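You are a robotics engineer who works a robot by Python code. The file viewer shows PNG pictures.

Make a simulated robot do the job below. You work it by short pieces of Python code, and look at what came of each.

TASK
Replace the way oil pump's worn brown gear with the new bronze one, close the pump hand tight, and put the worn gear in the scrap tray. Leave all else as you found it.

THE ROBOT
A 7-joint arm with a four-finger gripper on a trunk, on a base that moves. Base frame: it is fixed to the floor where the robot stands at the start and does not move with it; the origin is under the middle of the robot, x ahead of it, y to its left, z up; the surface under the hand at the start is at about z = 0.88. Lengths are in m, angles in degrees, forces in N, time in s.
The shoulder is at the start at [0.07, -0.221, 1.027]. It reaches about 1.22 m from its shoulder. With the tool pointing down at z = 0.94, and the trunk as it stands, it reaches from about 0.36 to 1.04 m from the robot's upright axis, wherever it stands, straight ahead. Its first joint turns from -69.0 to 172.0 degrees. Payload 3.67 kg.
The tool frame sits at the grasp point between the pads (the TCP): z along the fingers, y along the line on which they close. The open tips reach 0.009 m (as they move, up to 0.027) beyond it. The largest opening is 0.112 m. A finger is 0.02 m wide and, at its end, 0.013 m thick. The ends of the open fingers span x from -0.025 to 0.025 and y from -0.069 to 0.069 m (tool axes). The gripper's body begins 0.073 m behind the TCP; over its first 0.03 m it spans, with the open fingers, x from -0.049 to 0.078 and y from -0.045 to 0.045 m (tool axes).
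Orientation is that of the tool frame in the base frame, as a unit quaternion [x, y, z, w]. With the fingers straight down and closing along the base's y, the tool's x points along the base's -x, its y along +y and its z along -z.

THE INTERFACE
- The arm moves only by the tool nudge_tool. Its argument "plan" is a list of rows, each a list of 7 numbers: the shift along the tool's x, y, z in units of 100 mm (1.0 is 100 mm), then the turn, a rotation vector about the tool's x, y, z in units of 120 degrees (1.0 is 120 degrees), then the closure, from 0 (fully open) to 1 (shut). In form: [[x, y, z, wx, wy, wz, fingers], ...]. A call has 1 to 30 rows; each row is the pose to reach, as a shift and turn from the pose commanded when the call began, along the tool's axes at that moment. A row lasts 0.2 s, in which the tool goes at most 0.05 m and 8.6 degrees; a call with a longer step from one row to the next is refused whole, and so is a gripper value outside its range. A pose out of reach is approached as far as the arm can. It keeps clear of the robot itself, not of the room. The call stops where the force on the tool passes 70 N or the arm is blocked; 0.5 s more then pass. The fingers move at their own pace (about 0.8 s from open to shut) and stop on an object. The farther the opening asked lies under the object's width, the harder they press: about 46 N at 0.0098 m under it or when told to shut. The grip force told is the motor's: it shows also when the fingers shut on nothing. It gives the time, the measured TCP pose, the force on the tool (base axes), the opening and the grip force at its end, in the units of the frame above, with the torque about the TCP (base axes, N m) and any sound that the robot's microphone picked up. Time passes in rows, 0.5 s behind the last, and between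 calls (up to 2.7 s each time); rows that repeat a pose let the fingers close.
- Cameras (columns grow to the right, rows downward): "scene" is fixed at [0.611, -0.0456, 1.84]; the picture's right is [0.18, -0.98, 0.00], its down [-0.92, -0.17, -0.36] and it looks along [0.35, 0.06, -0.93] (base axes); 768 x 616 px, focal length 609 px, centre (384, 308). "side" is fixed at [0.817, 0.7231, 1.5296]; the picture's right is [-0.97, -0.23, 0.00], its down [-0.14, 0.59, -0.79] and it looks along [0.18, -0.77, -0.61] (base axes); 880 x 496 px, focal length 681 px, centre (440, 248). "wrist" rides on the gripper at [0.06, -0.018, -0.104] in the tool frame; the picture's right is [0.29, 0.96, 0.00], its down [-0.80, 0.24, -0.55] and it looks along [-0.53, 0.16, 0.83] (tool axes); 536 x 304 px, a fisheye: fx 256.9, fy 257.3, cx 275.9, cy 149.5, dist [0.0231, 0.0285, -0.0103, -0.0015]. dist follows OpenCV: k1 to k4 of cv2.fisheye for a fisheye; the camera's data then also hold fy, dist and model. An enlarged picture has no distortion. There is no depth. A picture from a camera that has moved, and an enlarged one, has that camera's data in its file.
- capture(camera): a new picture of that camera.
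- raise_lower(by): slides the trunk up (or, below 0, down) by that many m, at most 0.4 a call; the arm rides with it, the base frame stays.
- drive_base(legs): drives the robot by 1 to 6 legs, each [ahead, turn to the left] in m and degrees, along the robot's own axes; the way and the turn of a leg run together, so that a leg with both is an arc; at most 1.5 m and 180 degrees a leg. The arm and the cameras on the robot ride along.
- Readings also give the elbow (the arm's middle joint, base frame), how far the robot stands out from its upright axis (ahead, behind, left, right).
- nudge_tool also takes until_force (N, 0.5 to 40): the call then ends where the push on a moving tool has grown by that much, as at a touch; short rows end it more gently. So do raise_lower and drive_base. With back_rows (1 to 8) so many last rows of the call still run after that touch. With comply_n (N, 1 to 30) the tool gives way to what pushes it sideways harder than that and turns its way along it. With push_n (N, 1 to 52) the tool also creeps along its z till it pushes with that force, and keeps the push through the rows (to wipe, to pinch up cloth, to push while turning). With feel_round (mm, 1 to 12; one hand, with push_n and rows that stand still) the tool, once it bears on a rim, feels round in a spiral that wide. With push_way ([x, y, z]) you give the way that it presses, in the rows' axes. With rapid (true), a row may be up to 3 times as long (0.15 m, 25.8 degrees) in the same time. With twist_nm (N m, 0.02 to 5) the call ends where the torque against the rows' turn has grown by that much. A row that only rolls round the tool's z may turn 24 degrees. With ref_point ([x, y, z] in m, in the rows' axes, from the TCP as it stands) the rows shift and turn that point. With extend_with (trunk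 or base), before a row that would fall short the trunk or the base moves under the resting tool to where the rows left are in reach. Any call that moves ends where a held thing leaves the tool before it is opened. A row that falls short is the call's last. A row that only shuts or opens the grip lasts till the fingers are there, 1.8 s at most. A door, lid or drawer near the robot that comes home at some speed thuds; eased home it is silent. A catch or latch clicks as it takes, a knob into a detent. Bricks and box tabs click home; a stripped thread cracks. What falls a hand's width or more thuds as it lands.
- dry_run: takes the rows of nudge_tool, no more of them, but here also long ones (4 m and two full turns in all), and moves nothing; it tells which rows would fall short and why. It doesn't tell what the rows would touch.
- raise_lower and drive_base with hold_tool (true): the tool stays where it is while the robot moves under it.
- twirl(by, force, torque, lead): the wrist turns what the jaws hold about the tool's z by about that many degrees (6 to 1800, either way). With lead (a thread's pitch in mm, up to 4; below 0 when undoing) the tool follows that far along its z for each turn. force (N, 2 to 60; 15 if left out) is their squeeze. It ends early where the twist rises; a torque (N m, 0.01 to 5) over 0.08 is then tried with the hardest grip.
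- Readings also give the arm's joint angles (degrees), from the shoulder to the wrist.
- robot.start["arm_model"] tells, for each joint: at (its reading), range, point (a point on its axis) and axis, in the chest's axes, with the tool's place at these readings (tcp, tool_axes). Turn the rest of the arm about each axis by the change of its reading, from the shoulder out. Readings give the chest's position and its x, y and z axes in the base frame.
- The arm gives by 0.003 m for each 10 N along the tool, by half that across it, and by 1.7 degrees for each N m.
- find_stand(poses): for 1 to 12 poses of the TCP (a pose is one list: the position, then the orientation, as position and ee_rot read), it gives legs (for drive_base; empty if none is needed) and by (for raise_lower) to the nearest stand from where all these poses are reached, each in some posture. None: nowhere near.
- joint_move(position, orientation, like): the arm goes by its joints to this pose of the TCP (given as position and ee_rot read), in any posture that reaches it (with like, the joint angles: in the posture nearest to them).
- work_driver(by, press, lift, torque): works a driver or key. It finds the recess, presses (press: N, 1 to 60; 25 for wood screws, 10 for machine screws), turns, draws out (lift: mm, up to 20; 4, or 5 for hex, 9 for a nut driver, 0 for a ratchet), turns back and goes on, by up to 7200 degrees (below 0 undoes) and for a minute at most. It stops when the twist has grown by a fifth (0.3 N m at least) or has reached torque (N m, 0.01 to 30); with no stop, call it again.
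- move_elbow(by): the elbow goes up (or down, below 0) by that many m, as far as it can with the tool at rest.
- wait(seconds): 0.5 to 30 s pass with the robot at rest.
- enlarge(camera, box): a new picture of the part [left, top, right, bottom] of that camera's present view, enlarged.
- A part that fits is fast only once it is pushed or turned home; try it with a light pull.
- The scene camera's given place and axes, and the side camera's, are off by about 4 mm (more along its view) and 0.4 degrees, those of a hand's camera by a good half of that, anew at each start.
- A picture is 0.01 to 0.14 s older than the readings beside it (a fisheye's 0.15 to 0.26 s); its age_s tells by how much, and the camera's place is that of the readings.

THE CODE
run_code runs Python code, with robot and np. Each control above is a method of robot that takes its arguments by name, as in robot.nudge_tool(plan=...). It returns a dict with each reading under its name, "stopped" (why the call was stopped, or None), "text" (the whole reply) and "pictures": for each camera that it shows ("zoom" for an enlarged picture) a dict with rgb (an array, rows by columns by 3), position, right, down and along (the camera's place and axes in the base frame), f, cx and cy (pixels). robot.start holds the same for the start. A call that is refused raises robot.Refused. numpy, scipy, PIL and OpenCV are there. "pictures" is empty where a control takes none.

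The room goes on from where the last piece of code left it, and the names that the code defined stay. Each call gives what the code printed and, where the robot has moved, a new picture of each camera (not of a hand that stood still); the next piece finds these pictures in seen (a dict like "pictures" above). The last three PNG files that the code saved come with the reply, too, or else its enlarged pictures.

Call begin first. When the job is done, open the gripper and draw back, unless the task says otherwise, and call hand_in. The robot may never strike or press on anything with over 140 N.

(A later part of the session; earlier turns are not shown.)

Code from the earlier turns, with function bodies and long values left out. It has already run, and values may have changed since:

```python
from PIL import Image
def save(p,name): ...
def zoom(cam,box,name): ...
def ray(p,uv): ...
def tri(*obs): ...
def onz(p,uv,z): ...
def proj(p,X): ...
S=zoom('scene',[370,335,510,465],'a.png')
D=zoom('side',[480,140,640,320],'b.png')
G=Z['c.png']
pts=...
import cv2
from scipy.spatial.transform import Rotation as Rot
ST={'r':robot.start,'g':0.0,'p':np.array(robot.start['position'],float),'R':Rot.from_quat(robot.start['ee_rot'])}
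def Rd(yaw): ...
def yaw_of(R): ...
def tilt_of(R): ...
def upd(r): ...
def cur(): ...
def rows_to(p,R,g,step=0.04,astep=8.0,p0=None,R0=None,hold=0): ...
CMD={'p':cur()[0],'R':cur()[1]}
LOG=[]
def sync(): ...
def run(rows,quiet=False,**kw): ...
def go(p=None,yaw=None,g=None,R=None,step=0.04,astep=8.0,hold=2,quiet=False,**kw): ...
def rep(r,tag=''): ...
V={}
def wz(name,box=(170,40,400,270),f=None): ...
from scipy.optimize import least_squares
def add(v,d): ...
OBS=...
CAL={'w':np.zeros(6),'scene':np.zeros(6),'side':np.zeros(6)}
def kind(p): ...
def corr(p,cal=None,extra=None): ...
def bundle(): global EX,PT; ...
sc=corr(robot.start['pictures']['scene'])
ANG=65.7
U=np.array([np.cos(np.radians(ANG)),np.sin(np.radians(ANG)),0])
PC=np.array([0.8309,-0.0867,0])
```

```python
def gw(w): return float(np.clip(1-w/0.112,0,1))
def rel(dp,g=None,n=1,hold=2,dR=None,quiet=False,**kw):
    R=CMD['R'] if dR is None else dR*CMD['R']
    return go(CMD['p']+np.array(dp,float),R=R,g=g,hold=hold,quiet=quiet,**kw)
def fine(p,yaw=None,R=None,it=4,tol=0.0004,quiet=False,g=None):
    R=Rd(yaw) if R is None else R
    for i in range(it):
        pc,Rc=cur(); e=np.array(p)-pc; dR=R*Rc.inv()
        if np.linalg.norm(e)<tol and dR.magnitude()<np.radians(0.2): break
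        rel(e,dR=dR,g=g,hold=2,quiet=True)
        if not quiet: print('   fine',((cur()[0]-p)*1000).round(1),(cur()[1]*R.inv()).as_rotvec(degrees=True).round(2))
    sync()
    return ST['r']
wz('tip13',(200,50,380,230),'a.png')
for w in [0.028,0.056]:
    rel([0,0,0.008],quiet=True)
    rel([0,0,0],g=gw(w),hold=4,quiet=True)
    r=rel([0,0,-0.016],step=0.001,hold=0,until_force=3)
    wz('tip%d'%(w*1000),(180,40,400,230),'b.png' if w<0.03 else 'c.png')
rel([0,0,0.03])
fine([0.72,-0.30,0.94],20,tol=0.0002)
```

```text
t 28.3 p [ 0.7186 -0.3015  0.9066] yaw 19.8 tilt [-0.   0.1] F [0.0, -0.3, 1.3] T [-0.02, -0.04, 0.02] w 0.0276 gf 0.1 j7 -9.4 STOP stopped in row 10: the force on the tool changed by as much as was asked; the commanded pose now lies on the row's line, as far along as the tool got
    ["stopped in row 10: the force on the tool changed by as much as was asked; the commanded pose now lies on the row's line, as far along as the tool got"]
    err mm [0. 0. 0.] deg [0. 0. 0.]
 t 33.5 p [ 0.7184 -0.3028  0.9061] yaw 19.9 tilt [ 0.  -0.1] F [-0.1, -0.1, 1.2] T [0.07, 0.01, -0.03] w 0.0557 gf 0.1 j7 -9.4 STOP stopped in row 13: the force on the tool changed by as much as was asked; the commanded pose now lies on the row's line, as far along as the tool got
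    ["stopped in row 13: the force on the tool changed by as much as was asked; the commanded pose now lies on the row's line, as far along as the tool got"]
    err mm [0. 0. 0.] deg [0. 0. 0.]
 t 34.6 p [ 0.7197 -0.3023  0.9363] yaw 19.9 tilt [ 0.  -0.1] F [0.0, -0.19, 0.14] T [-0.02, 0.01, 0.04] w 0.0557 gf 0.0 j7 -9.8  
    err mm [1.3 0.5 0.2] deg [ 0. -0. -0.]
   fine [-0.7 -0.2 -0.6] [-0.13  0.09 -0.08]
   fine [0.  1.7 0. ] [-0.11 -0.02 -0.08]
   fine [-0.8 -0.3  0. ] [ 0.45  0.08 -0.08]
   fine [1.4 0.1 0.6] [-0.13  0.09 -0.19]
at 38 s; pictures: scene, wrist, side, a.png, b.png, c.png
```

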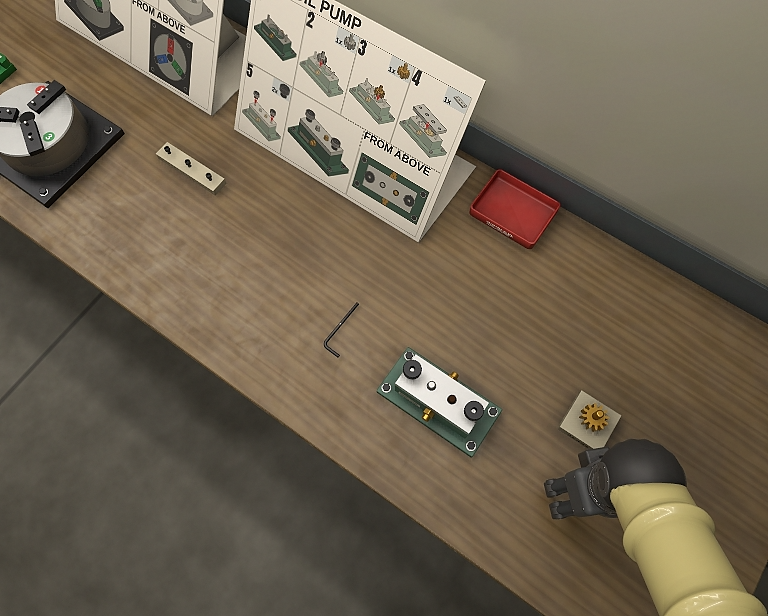

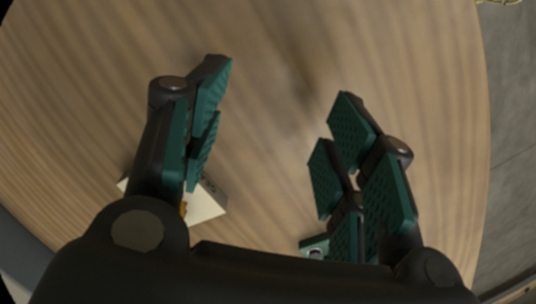

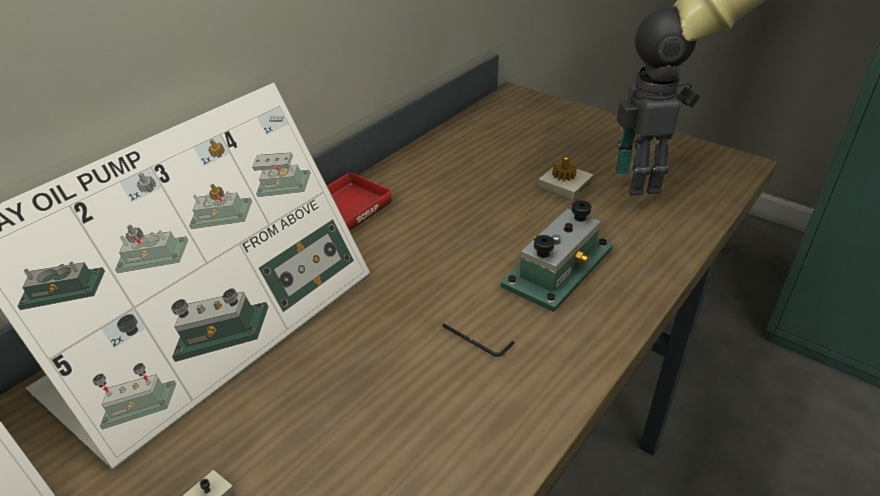

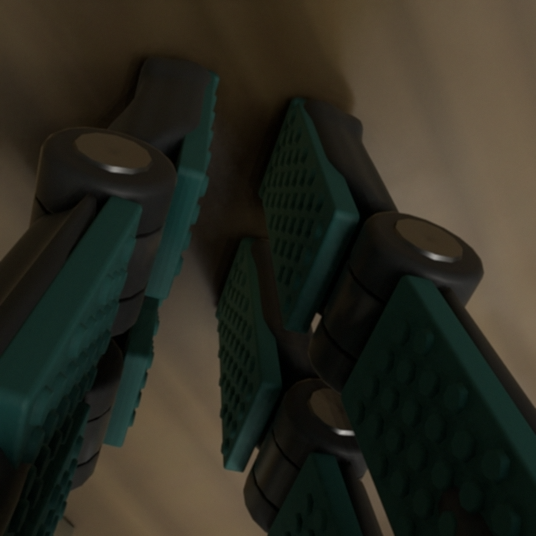

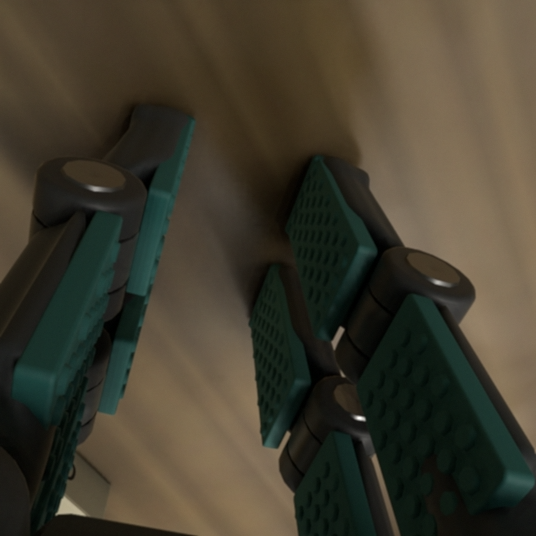

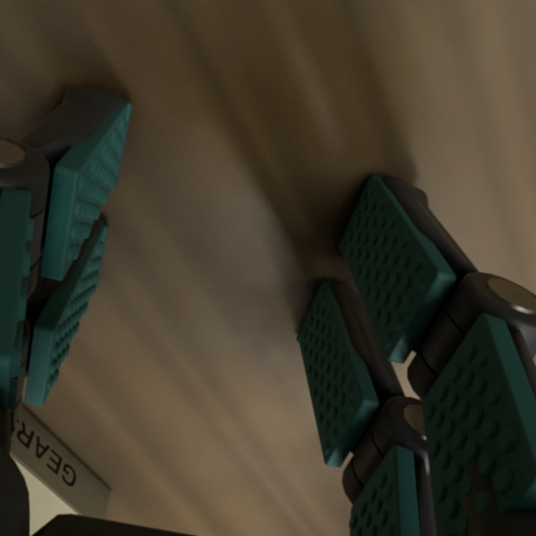

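```python
def toolray(p,uv):
    o,d=ray(corr(p),uv); t,R=p['tcp']; return R.inv().apply(o-t),R.inv().apply(d)
def ontool(p,uv,ax,val):
    o,d=toolray(p,uv); return o+d*(val-o[ax])/d[ax]
for n,w,L in [('tip28',0.0276,[(317,156),(285,228),(272,265),(251,315),(358,255),(323,342),(297,385),(265,445)]),('tip56',0.0557,[(373,176),(339,247),(325,282),(298,335),(437,278),(394,360),(363,402),(326,463)]),('tip13',0.0139,[(294,100),(260,195),(243,240),(219,305)])]:
    for uv in L: print(n,uv,ontool(V[n],uv,1,w/2)*1000)
for uv in [(131,103),(114,183),(105,217),(96,288)]: print(ontool(V['tip56'],uv,1,-0.0278)*1000)
dd=corr(D); ss=corr(S)
print('base bottom corner',[ (z,proj(dd,np.r_[PT['baseLf'][:2],z]).round(1)) for z in (0.8919,0.885,0.882,0.88)])
```

```text
tip28 (317, 156) [24.0814 13.8    19.9217]
tip28 (285, 228) [ 3.3773 13.8    23.6121]
tip28 (272, 265) [-7.0463 13.8    22.2524]
tip28 (251, 315) [-24.859   13.8     23.9593]
tip28 (358, 255) [ 24.1688  13.8    -27.6992]
tip28 (323, 342) [  8.4426  13.8    -30.4191]
tip28 (297, 385) [ -3.4495  13.8    -28.3835]
tip28 (265, 445) [-21.515   13.8    -26.9819]
tip56 (373, 176) [24.4822 27.85   17.3541]
tip56 (339, 247) [ 5.3557 27.85   18.411 ]
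tip56 (325, 282) [-4.2285 27.85   17.1697]
tip56 (298, 335) [-23.0158  27.85    19.1856]
tip56 (437, 278) [ 24.6985  27.85   -27.6288]
tip56 (394, 360) [  8.7399  27.85   -28.9615]
tip56 (363, 402) [ -3.0988  27.85   -27.1344]
tip56 (326, 463) [-20.9308  27.85   -26.6241]
tip13 (294, 100) [22.8699  6.95   22.7357]
tip13 (260, 195) [ 2.9408  6.95   22.6781]
tip13 (243, 240) [-8.2196  6.95   23.5773]
tip13 (219, 305) [-25.926    6.95    24.4109]
[ 22.4397 -27.8     25.7295]
[  4.7675 -27.8     21.4841]
[ -1.3607 -27.8     15.5477]
[-28.2979 -27.8     26.3735]
base bottom corner [(0.8919, array([424.8, 462. ])), (0.885, array([423.5, 472.1])), (0.882, array([422.9, 476.5])), (0.88, array([422.5, 479.4]))]
at 38 s; pictures: none, as the robot has not moved
```

```python
TIP=0.0228; ZT=0.8835
NR=PC-0.054*U; NL=PC+0.054*U; GB=PC-0.018*U; GS=PC+0.018*U
print(NR,NL,GB,GS)
def P3(xy,z): return np.array([xy[0],xy[1],z])
def circ(c,r,n=48): 
    a=np.linspace(0,2*np.pi,n+1); return np.array(c)+r*np.c_[np.cos(a),np.sin(a),0*a]
def over(p,curves,f,up=2):
    q=corr(p); im=np.asarray(p['rgb']).astype(np.uint8).copy(); im=cv2.resize(im,None,fx=up,fy=up,interpolation=cv2.INTER_CUBIC)
    for c in curves:
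        uv=np.array([(proj(q,X)+0.5)*up-0.5 for X in c]); cv2.polylines(im,[np.round(uv*16).astype(np.int32)],False,(255,0,0),1,cv2.LINE_AA,4)
    Image.fromarray(im).save(f)
def cover_curve(z=0.9435,c=None,u=None):
    c=PC if c is None else c; u=U if u is None else u; v=np.array([u[1],-u[0],0])
    return np.array([P3(c,z)+a*0.0654*u+b*0.0275*v for a,b in [(1,1),(1,-1),(-1,-1),(-1,1),(1,1)]])
go([0.74,-0.27,1.03],yaw=30,g=gw(0.05),quiet=True)
go(P3(NR,1.03),yaw=ANG,hold=4)
go(P3(NR,1.0),step=0.01,hold=4)
p=wz('n1',(190,20,380,210))
over(p,[circ(P3(NR,0.9677),0.014),circ(P3(NR,0.9677),0.004),cover_curve(),circ(P3(GB,0.9524),0.005),circ(P3(GS,0.9524),0.005)],'a.png')
```

```text
[ 0.8087 -0.1359  0.    ] [ 0.8531 -0.0375  0.    ] [ 0.8235 -0.1031  0.    ] [ 0.8383 -0.0703  0.    ]
 t 41.4 p [ 0.806  -0.1333  1.0295] yaw 66.0 tilt [ 0.1 -0.2] F [0.06, 0.2, 0.13] T [-0.01, 0.05, 0.03] w 0.0496 gf 0.0 j7 -40.3  
    err mm [-2.7  2.6 -0.5] deg [-0.19 -0.12  0.31]
 t 43.1 p [ 0.8058 -0.1357  0.9987] yaw 66.0 tilt [ 0.1 -0.2] F [-0.06, 0.12, -0.09] T [0.01, 0.03, -0.04] w 0.0496 gf 0.1 j7 -40.0  
    err mm [-2.9  0.2 -1.3] deg [-0.19 -0.12  0.31]
at 43 s; pictures: scene, wrist, side, a.png
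```

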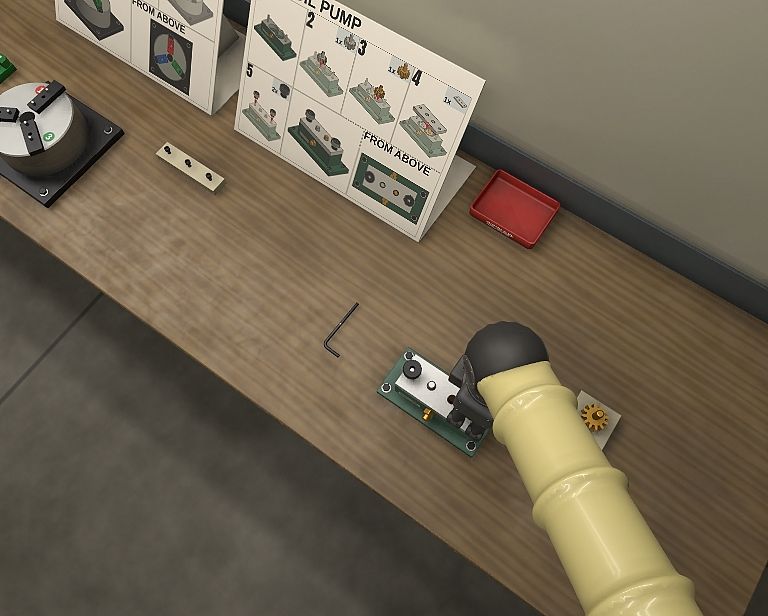

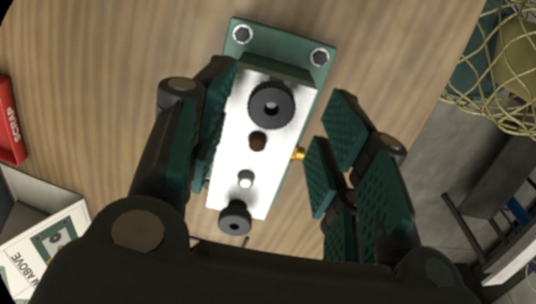

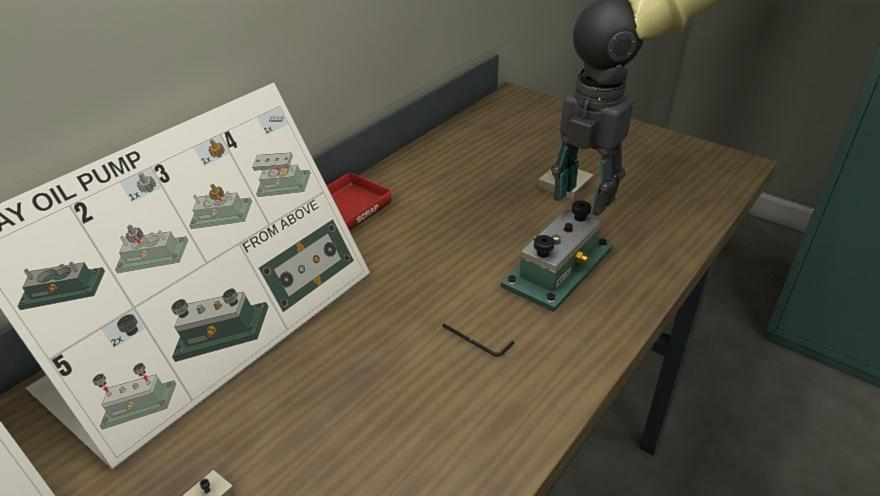

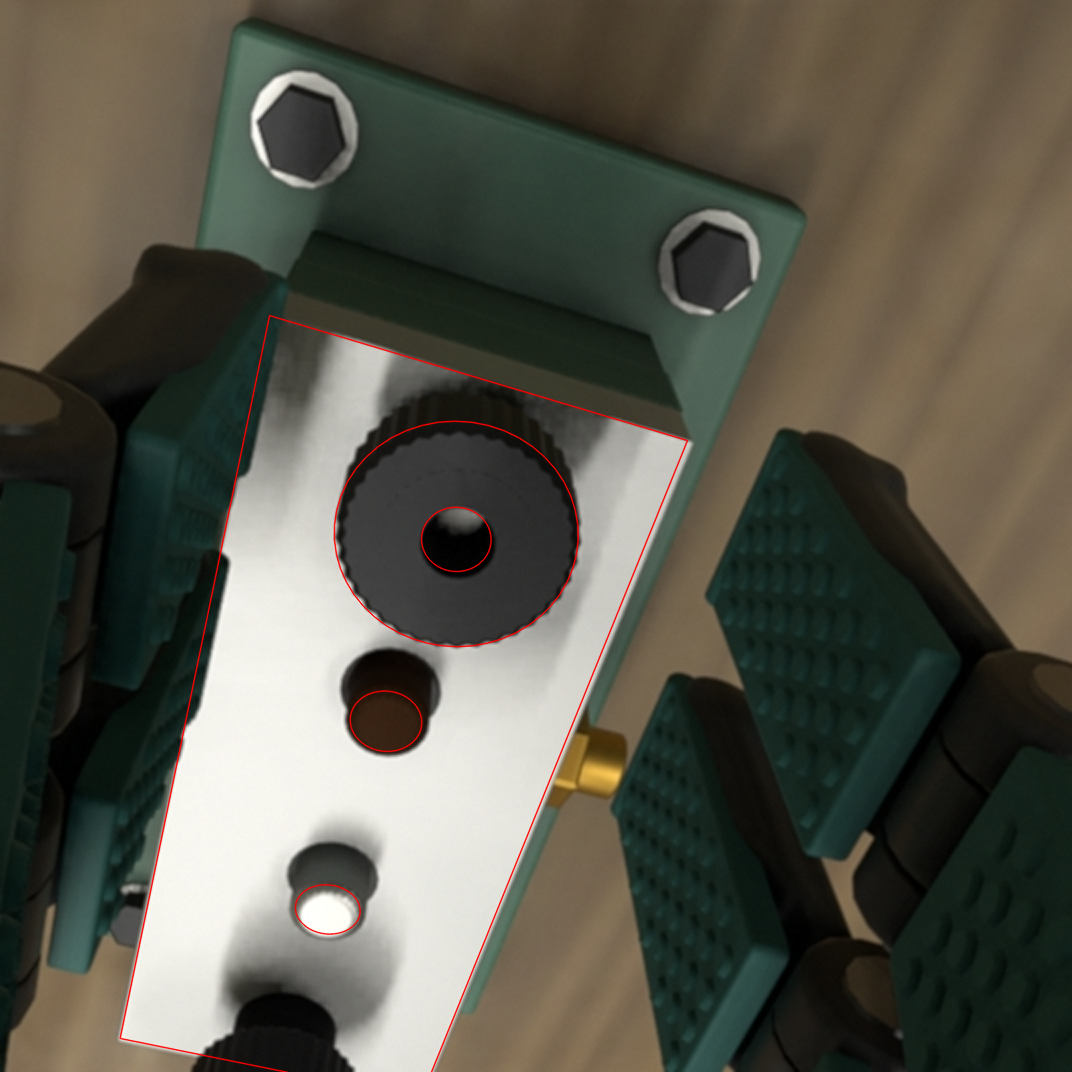

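```python
T=P3(NR,1.0)
for i in range(2):
    r=upd(robot.wait(seconds=1.0)); print('wait',((cur()[0]-T)*1000).round(1))
sync()
fine(T,ANG,it=1)
for i in range(3):
    rel([0,0,0],quiet=True); print('zero',((cur()[0]-T)*1000).round(1),(cur()[1]*Rd(ANG).inv()).as_rotvec(degrees=True).round(2))
for d in [(1,0,0),(1,0,0),(-1,0,0),(-1,0,0),(0,1,0),(0,1,0),(0,-1,0),(0,-1,0),(0,0,1),(0,0,1),(0,0,-1),(0,0,-1)]:
    rel(np.array(d)*0.001,quiet=True); print(d,((cur()[0]-T)*1000).round(1),(cur()[1]*Rd(ANG).inv()).as_rotvec(degrees=True).round(2),ST['r']['chest position'],ST['r']['joint angles'])
```

```text
wait [-2.9  0.2 -1.2]
wait [-2.9  0.2 -1.2]
   fine [0.2 0.7 1.1] [0.25 0.03 0.22]
zero [0.3 0.5 0.9] [0.25 0.03 0.22]
zero [0.3 0.6 0.9] [0.25 0.03 0.22]
zero [0.3 0.6 0.9] [0.25 0.03 0.22]
(1, 0, 0) [ 1.8 -0.1 -0.6] [0.25 0.03 0.22] [0.0006, 0.0006, 1.0263] [142.9, 11.7, 23.5, 88.1, -25.8, -62.4, -40.4]
(1, 0, 0) [1.7 0.5 1.4] [0.25 0.03 0.22] [0.0005, 0.0006, 1.0263] [142.9, 11.7, 23.5, 88.1, -25.8, -62.3, -40.4]
(-1, 0, 0) [1.8 0.5 1.5] [0.25 0.03 0.22] [0.0005, 0.0006, 1.0263] [142.9, 11.7, 23.5, 88.1, -25.8, -62.3, -40.4]
(-1, 0, 0) [0.9 0.2 0.8] [0.25 0.03 0.22] [0.0005, 0.0006, 1.0263] [143.0, 11.7, 23.5, 88.3, -25.8, -62.2, -40.3]
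(0, 1, 0) [1.2 1.7 0.9] [0.25 0.03 0.22] [0.0005, 0.0006, 1.0263] [143.0, 11.6, 23.6, 88.3, -25.8, -62.2, -40.3]
(0, 1, 0) [ 0.9  2.3 -0.5] [0.25 0.03 0.22] [0.0005, 0.0006, 1.0263] [142.9, 11.6, 23.6, 88.3, -25.7, -62.2, -40.2]
(0, -1, 0) [-0.1  0.8  0.9] [0.25 0.03 0.22] [0.0005, 0.0006, 1.0263] [143.0, 11.6, 23.6, 88.2, -25.7, -62.3, -40.3]
(0, -1, 0) [1.5 0.  0.4] [0.25 0.03 0.22] [0.0005, 0.0005, 1.0263] [142.9, 11.7, 23.5, 88.2, -25.8, -62.3, -40.4]
(0, 0, 1) [1.6 0.9 1.9] [0.25 0.03 0.22] [0.0006, 0.0006, 1.0263] [143.1, 11.7, 23.5, 88.2, -25.8, -62.3, -40.4]
(0, 0, 1) [1.6 0.8 1.8] [0.25 0.03 0.22] [0.0005, 0.0006, 1.0263] [143.1, 11.7, 23.5, 88.2, -25.7, -62.4, -40.4]
(0, 0, -1) [0.1 0.5 0.2] [0.25 0.03 0.22] [0.0005, 0.0006, 1.0263] [143.0, 11.7, 23.5, 88.2, -25.8, -62.3, -40.4]
(0, 0, -1) [-0.6  0.9  1.1] [0.25 0.03 0.22] [0.0005, 0.0006, 1.0263] [143.1, 11.7, 23.5, 88.4, -25.8, -62.2, -40.3]
at 57 s; pictures: scene, wrist, side
```

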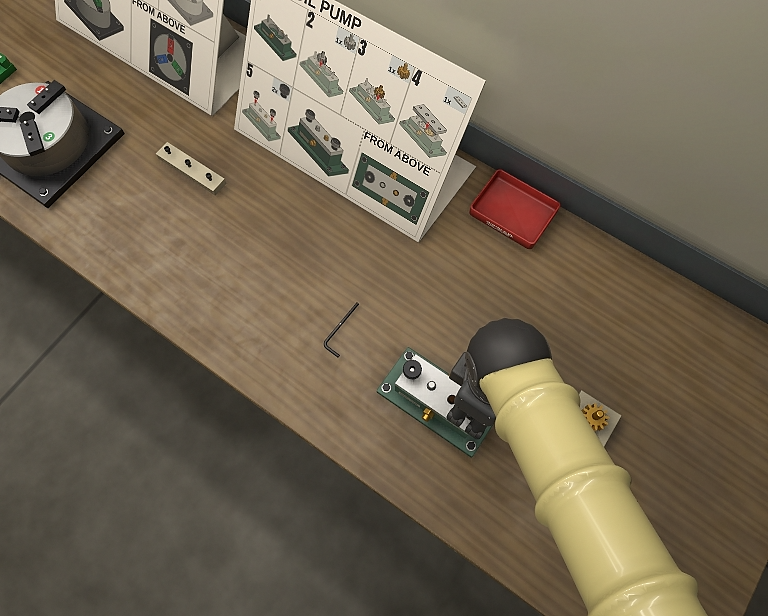

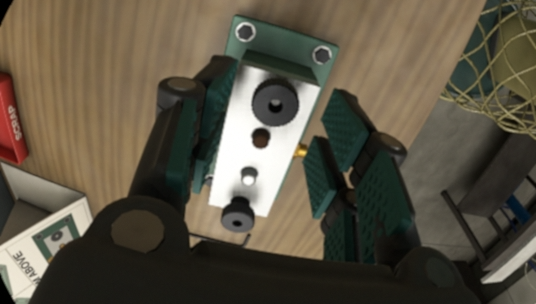

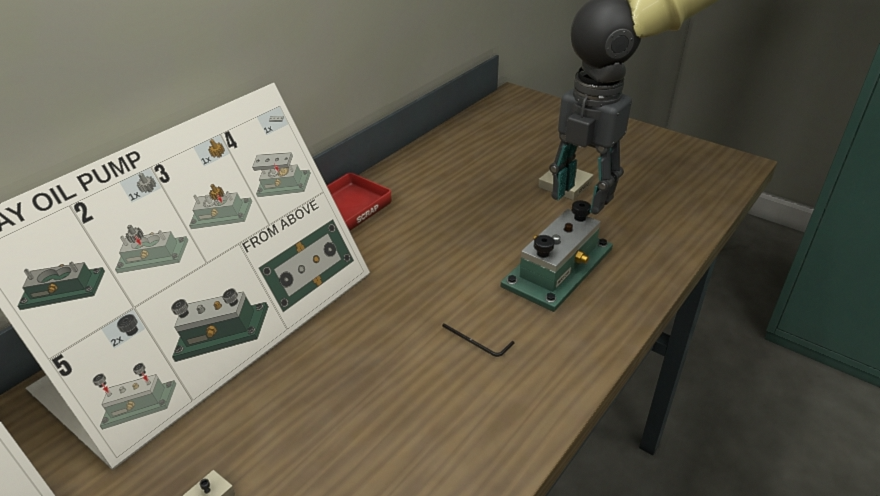

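```python
CMD['p']=T+np.array([0.0004,0.0006,0.0004]); CMD['R']=Rot.from_rotvec([0.15,0.0,0.22],degrees=True)*Rd(ANG)
go(P3(NR,0.9785),yaw=ANG,g=gw(0.04),step=0.005,hold=3)
for w in [0.030,0.026,0.022]:
    rel([0,0,0],g=gw(w),hold=5)
p=wz('n2',(200,50,380,230))
over(p,[circ(P3(NR,0.9677),0.014),circ(P3(NR,0.9677),0.004),cover_curve(),circ(P3(GB,0.9524),0.005),circ(P3(GS,0.9524),0.005)],'a.png')
zoom('side',[530,160,630,260],'b.png')
```

```text
t 58.3 p [ 0.8076 -0.1359  0.9788] yaw 65.6 tilt [0. 0.] F [0.28, 0.12, 0.18] T [-0.02, 0.01, 0.01] w 0.0397 gf 0.0 j7 -39.7  
    err mm [-1.1  0.   0.3] deg [-0.   0.  -0.1]
 t 59.9 p [ 0.8077 -0.1362  0.9786] yaw 65.6 tilt [0. 0.] F [-0.05, 0.02, 0.24] T [0.01, 0.01, 0.02] w 0.0295 gf 0.0 j7 -39.8  
    err mm [-1.  -0.3  0.1] deg [-0.   0.  -0.1]
 t 61.3 p [ 0.8085 -0.1357  0.9784] yaw 65.6 tilt [-0.1  0.1] F [-1.87, 0.47, 0.24] T [0.05, 0.01, -0.04] w 0.0258 gf 1.6 j7 -39.8  
    err mm [-0.2  0.2 -0.1] deg [ 0.1   0.06 -0.1 ]
 t 63.1 p [ 0.8083 -0.1356  0.9789] yaw 65.9 tilt [-0.2  0.1] F [-1.52, 1.02, 0.32] T [0.03, 0.0, 0.07] w 0.0257 gf 14.5 j7 -39.9  
    err mm [-0.4  0.3  0.4] deg [0.13 0.22 0.22]
at 63 s; pictures: scene, wrist, side, a.png, b.png
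```

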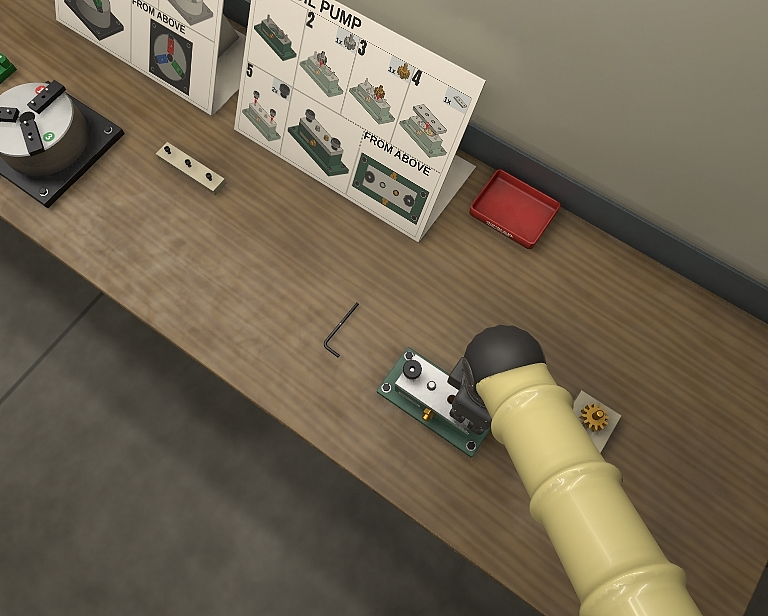

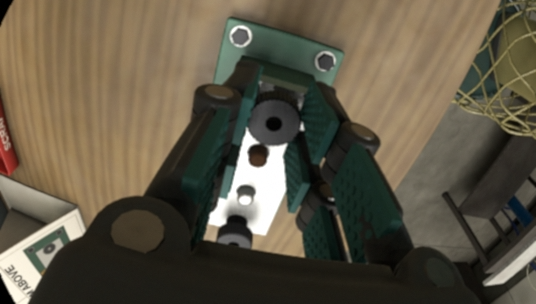

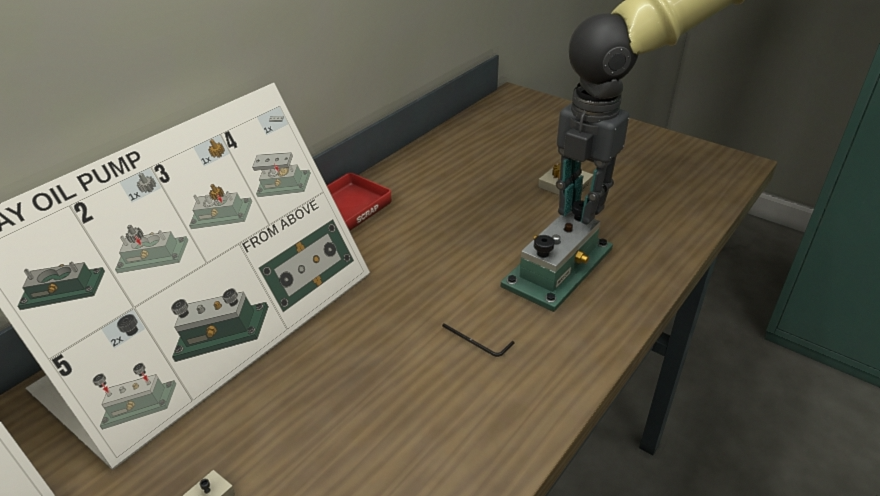

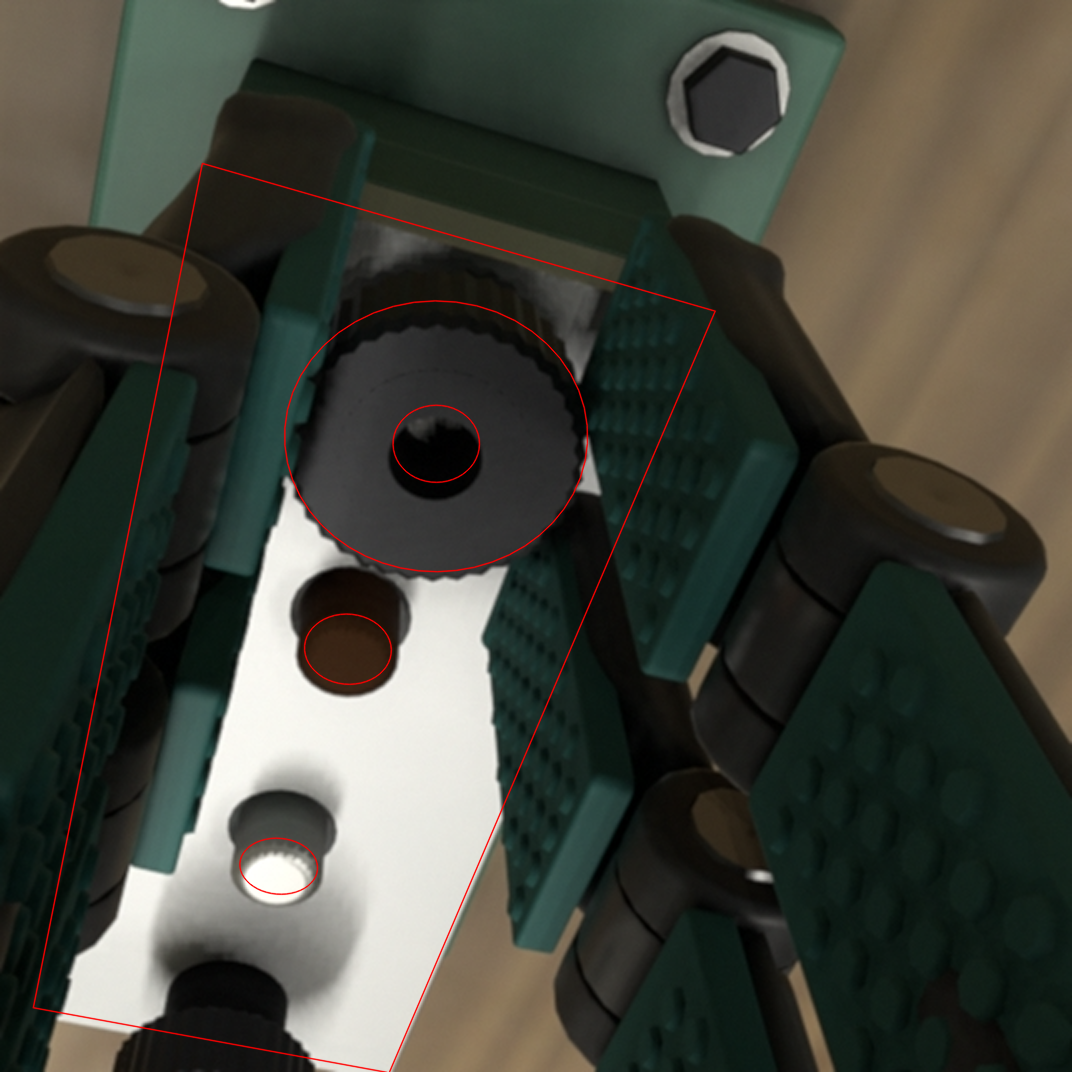

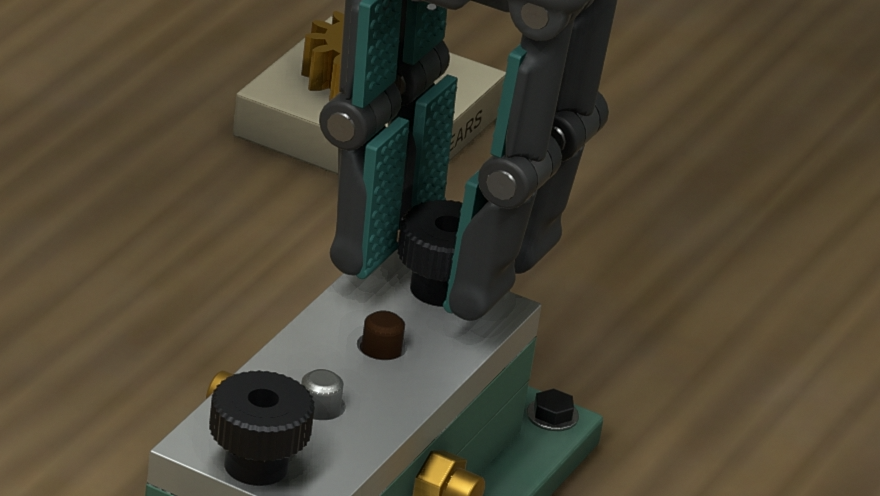

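```python
r=upd(robot.twirl(by=-360,force=20,torque=1.2,lead=-1.25)); print(r['text']); sync()
p=wz('n3',(200,50,380,230))
over(p,[circ(P3(NR,0.9677),0.014),circ(P3(NR,0.9677),0.004),cover_curve()],'a.png')
zoom('side',[530,160,630,260],'b.png')
```

```text
clock: 93.9
position: [0.8078, -0.1345, 0.9815]
ee_rot: [-0.545, 0.838, 0.001, -0.003]
force: [-0.3, 0.2, 1.1]
mean force: [0.09, 0.2, -0.16]
wrist_torque: [-0.04, 0.0, 0.0]
grip_width: 0.0392
grip_force: 0.1
joint angles: [143.6, 7.1, 17.9, 89.0, -18.8, -59.0, -45.3]
elbow: [0.4055, -0.2747, 1.4252]
trunk travel left (down, up): [-0.475, 0.365]
robot x, y, heading: [0.0033, 0.0026, -0.1]
stands out: [0.874, 0.28, 0.3, 0.352]
chest position: [0.0005, 0.0006, 1.0263]
chest axes: [[1.0, 0.0, -0.0002], [0.0, 1.0, 0.0003], [0.0002, -0.0003, 1.0]]
fingers rolled: -360.0
strokes: 4
at 94 s; pictures: scene, wrist, side, a.png, b.png
```

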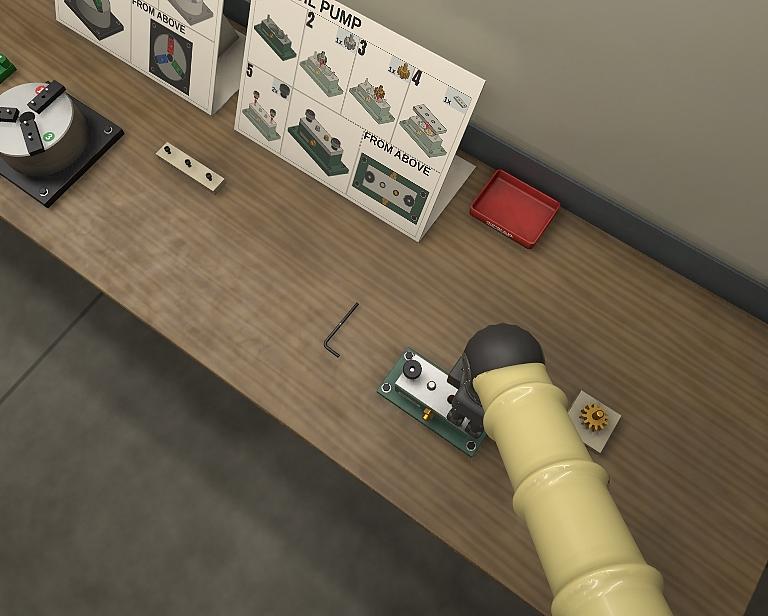

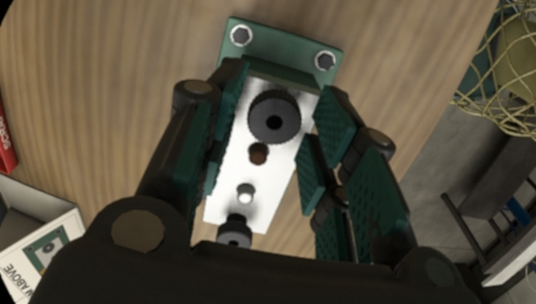

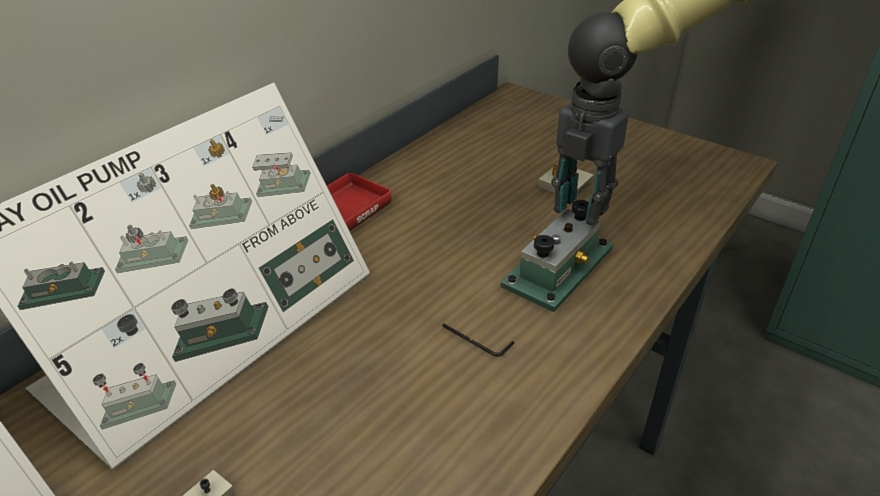

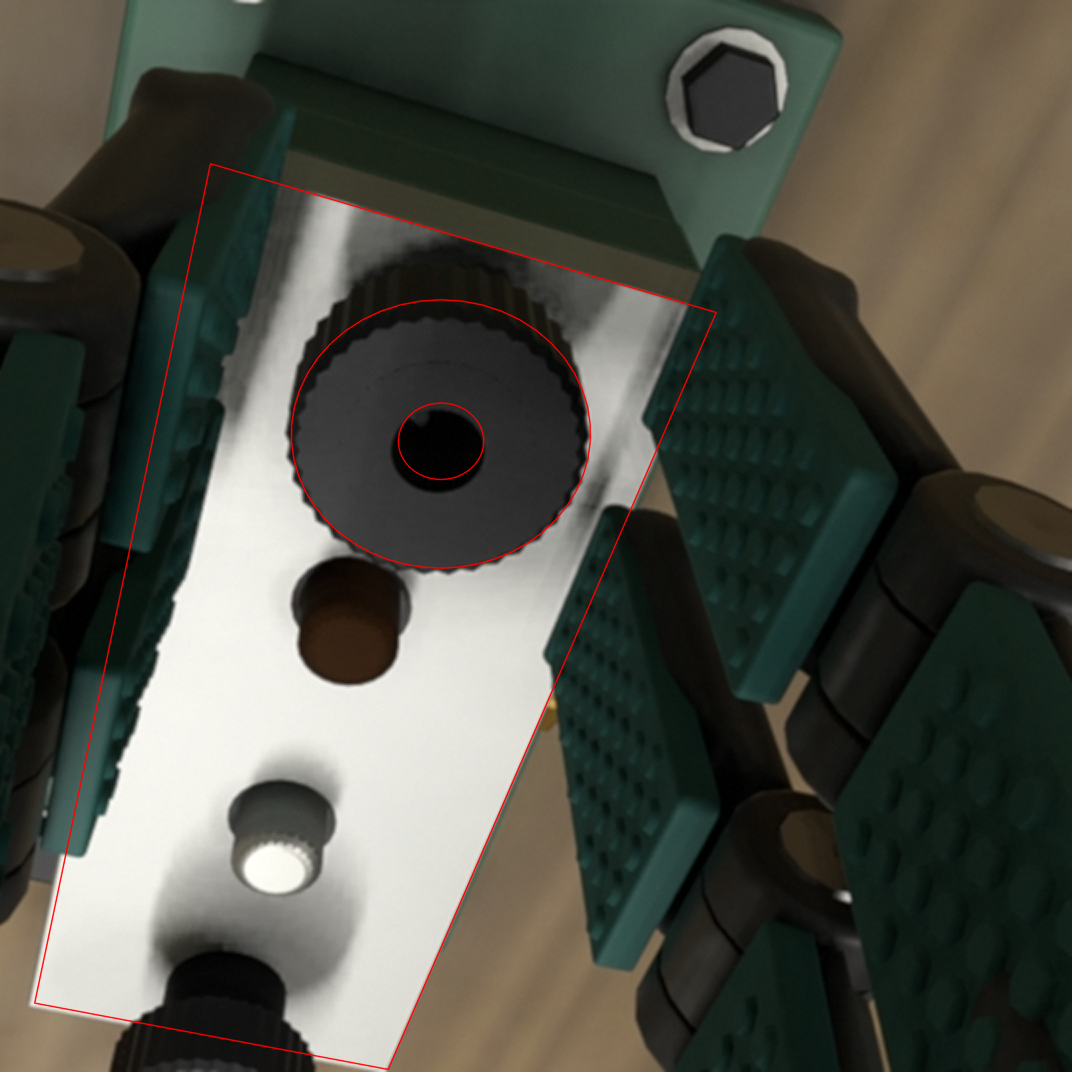

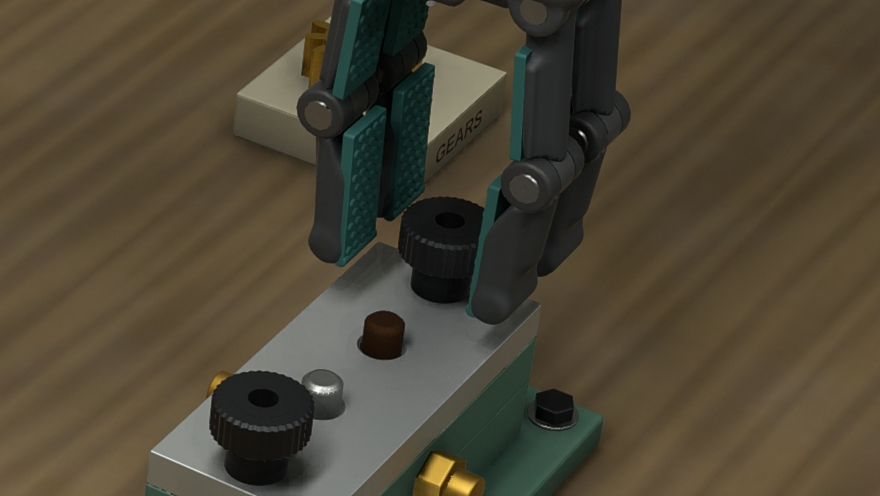

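```python
r=upd(robot.twirl(by=-1440,force=20,torque=1.2,lead=-1.25)); rep(r); sync()
p=wz('n4',(200,50,380,230))
over(p,[circ(P3(NR,0.9677),0.014),circ(P3(NR,0.9677),0.004),cover_curve()],'a.png')
zoom('side',[530,160,630,260],'b.png')
```

```text
t 149.5 p [ 0.8086 -0.1357  0.9885] yaw -163.0 tilt [-0.5  0. ] F [-1.7, 0.6, -1.3] T [0.06, 0.06, 0.03] w 0.0255 gf 45.8 j7 -158.0 STOP it has come off its thread and is still held
    ['fingers rolled: -850.0', 'strokes: 6', 'stopped: it has come off its thread and is still held']
at 150 s; pictures: scene, wrist, side, a.png, b.png
```

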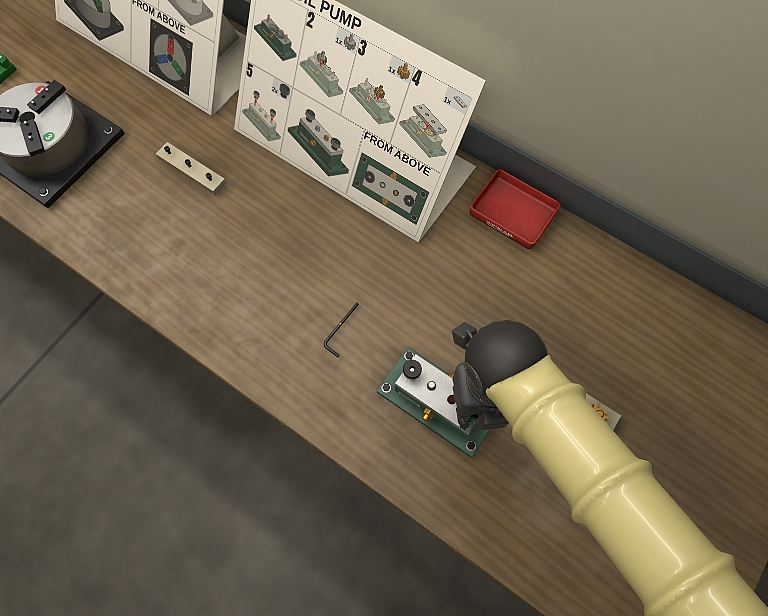

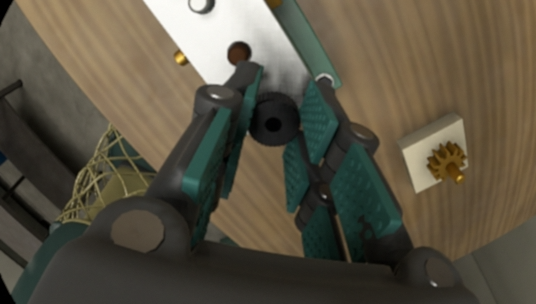

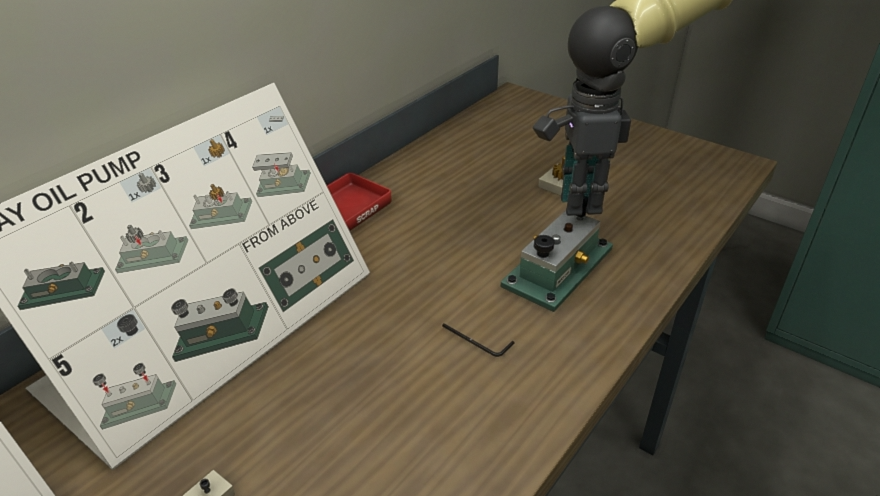

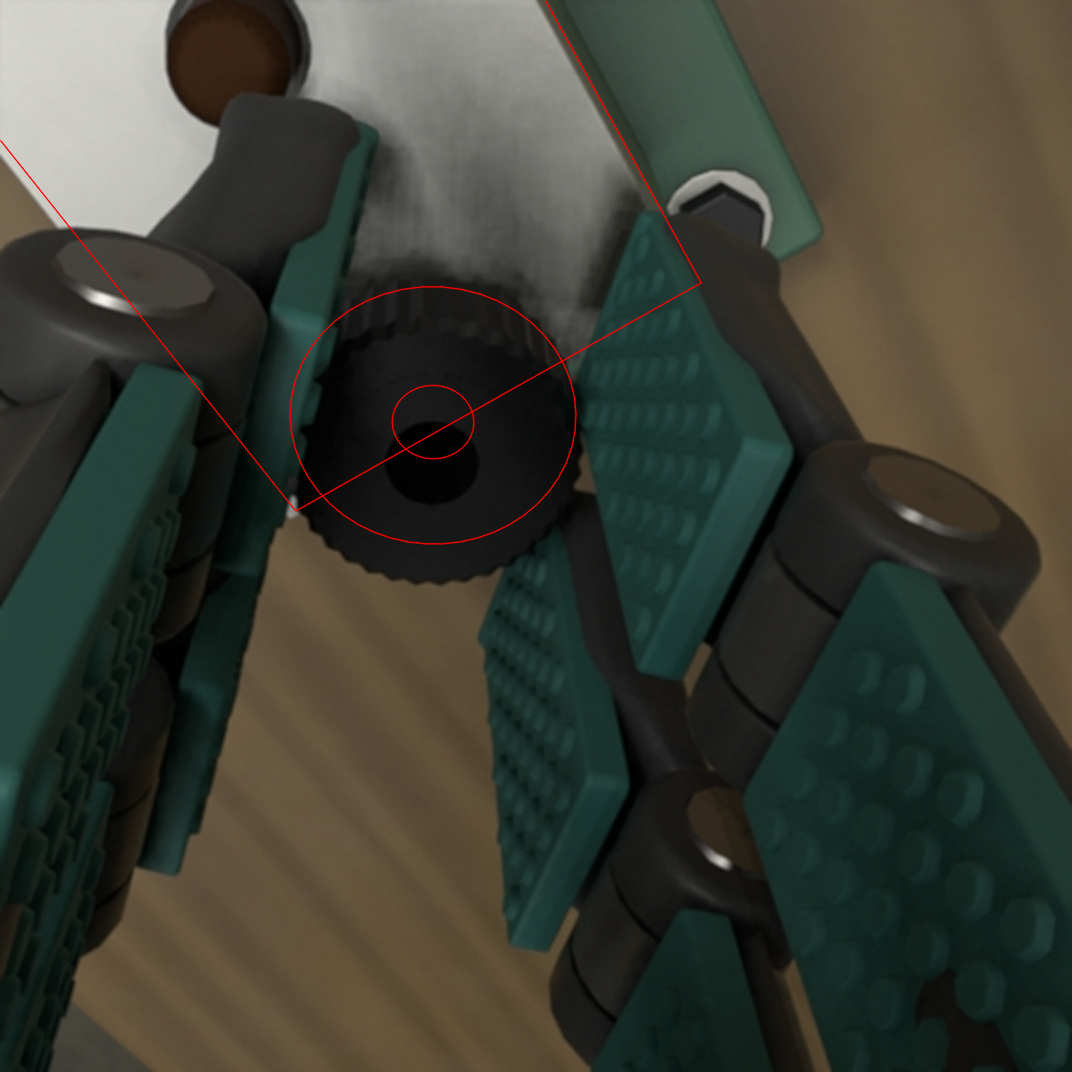

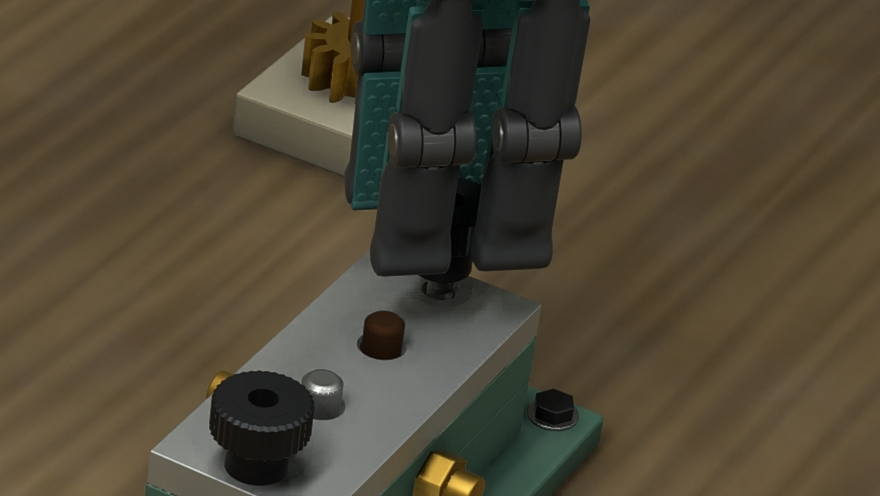

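```python
ST['g']=1.0
print(ST['r']['joint angles'])
rel([0,0,0.022],step=0.002,hold=0,until_force=8)
zoom('side',[530,160,630,260],'b.png')
```

```text
[134.4, 23.4, 41.2, 88.5, -45.9, -70.6, -158.0]
 t 152.2 p [ 0.8093 -0.1357  1.0124] yaw -163.0 tilt [-0.4  0.2] F [0.1, 0.2, -1.1] T [-0.02, -0.02, -0.03] w 0.0255 gf 45.6 j7 -158.6  
    err mm [0.7 0.  1.9] deg [ 0.13 -0.1  -0.  ]
at 152 s; pictures: scene, wrist, side, b.png
```

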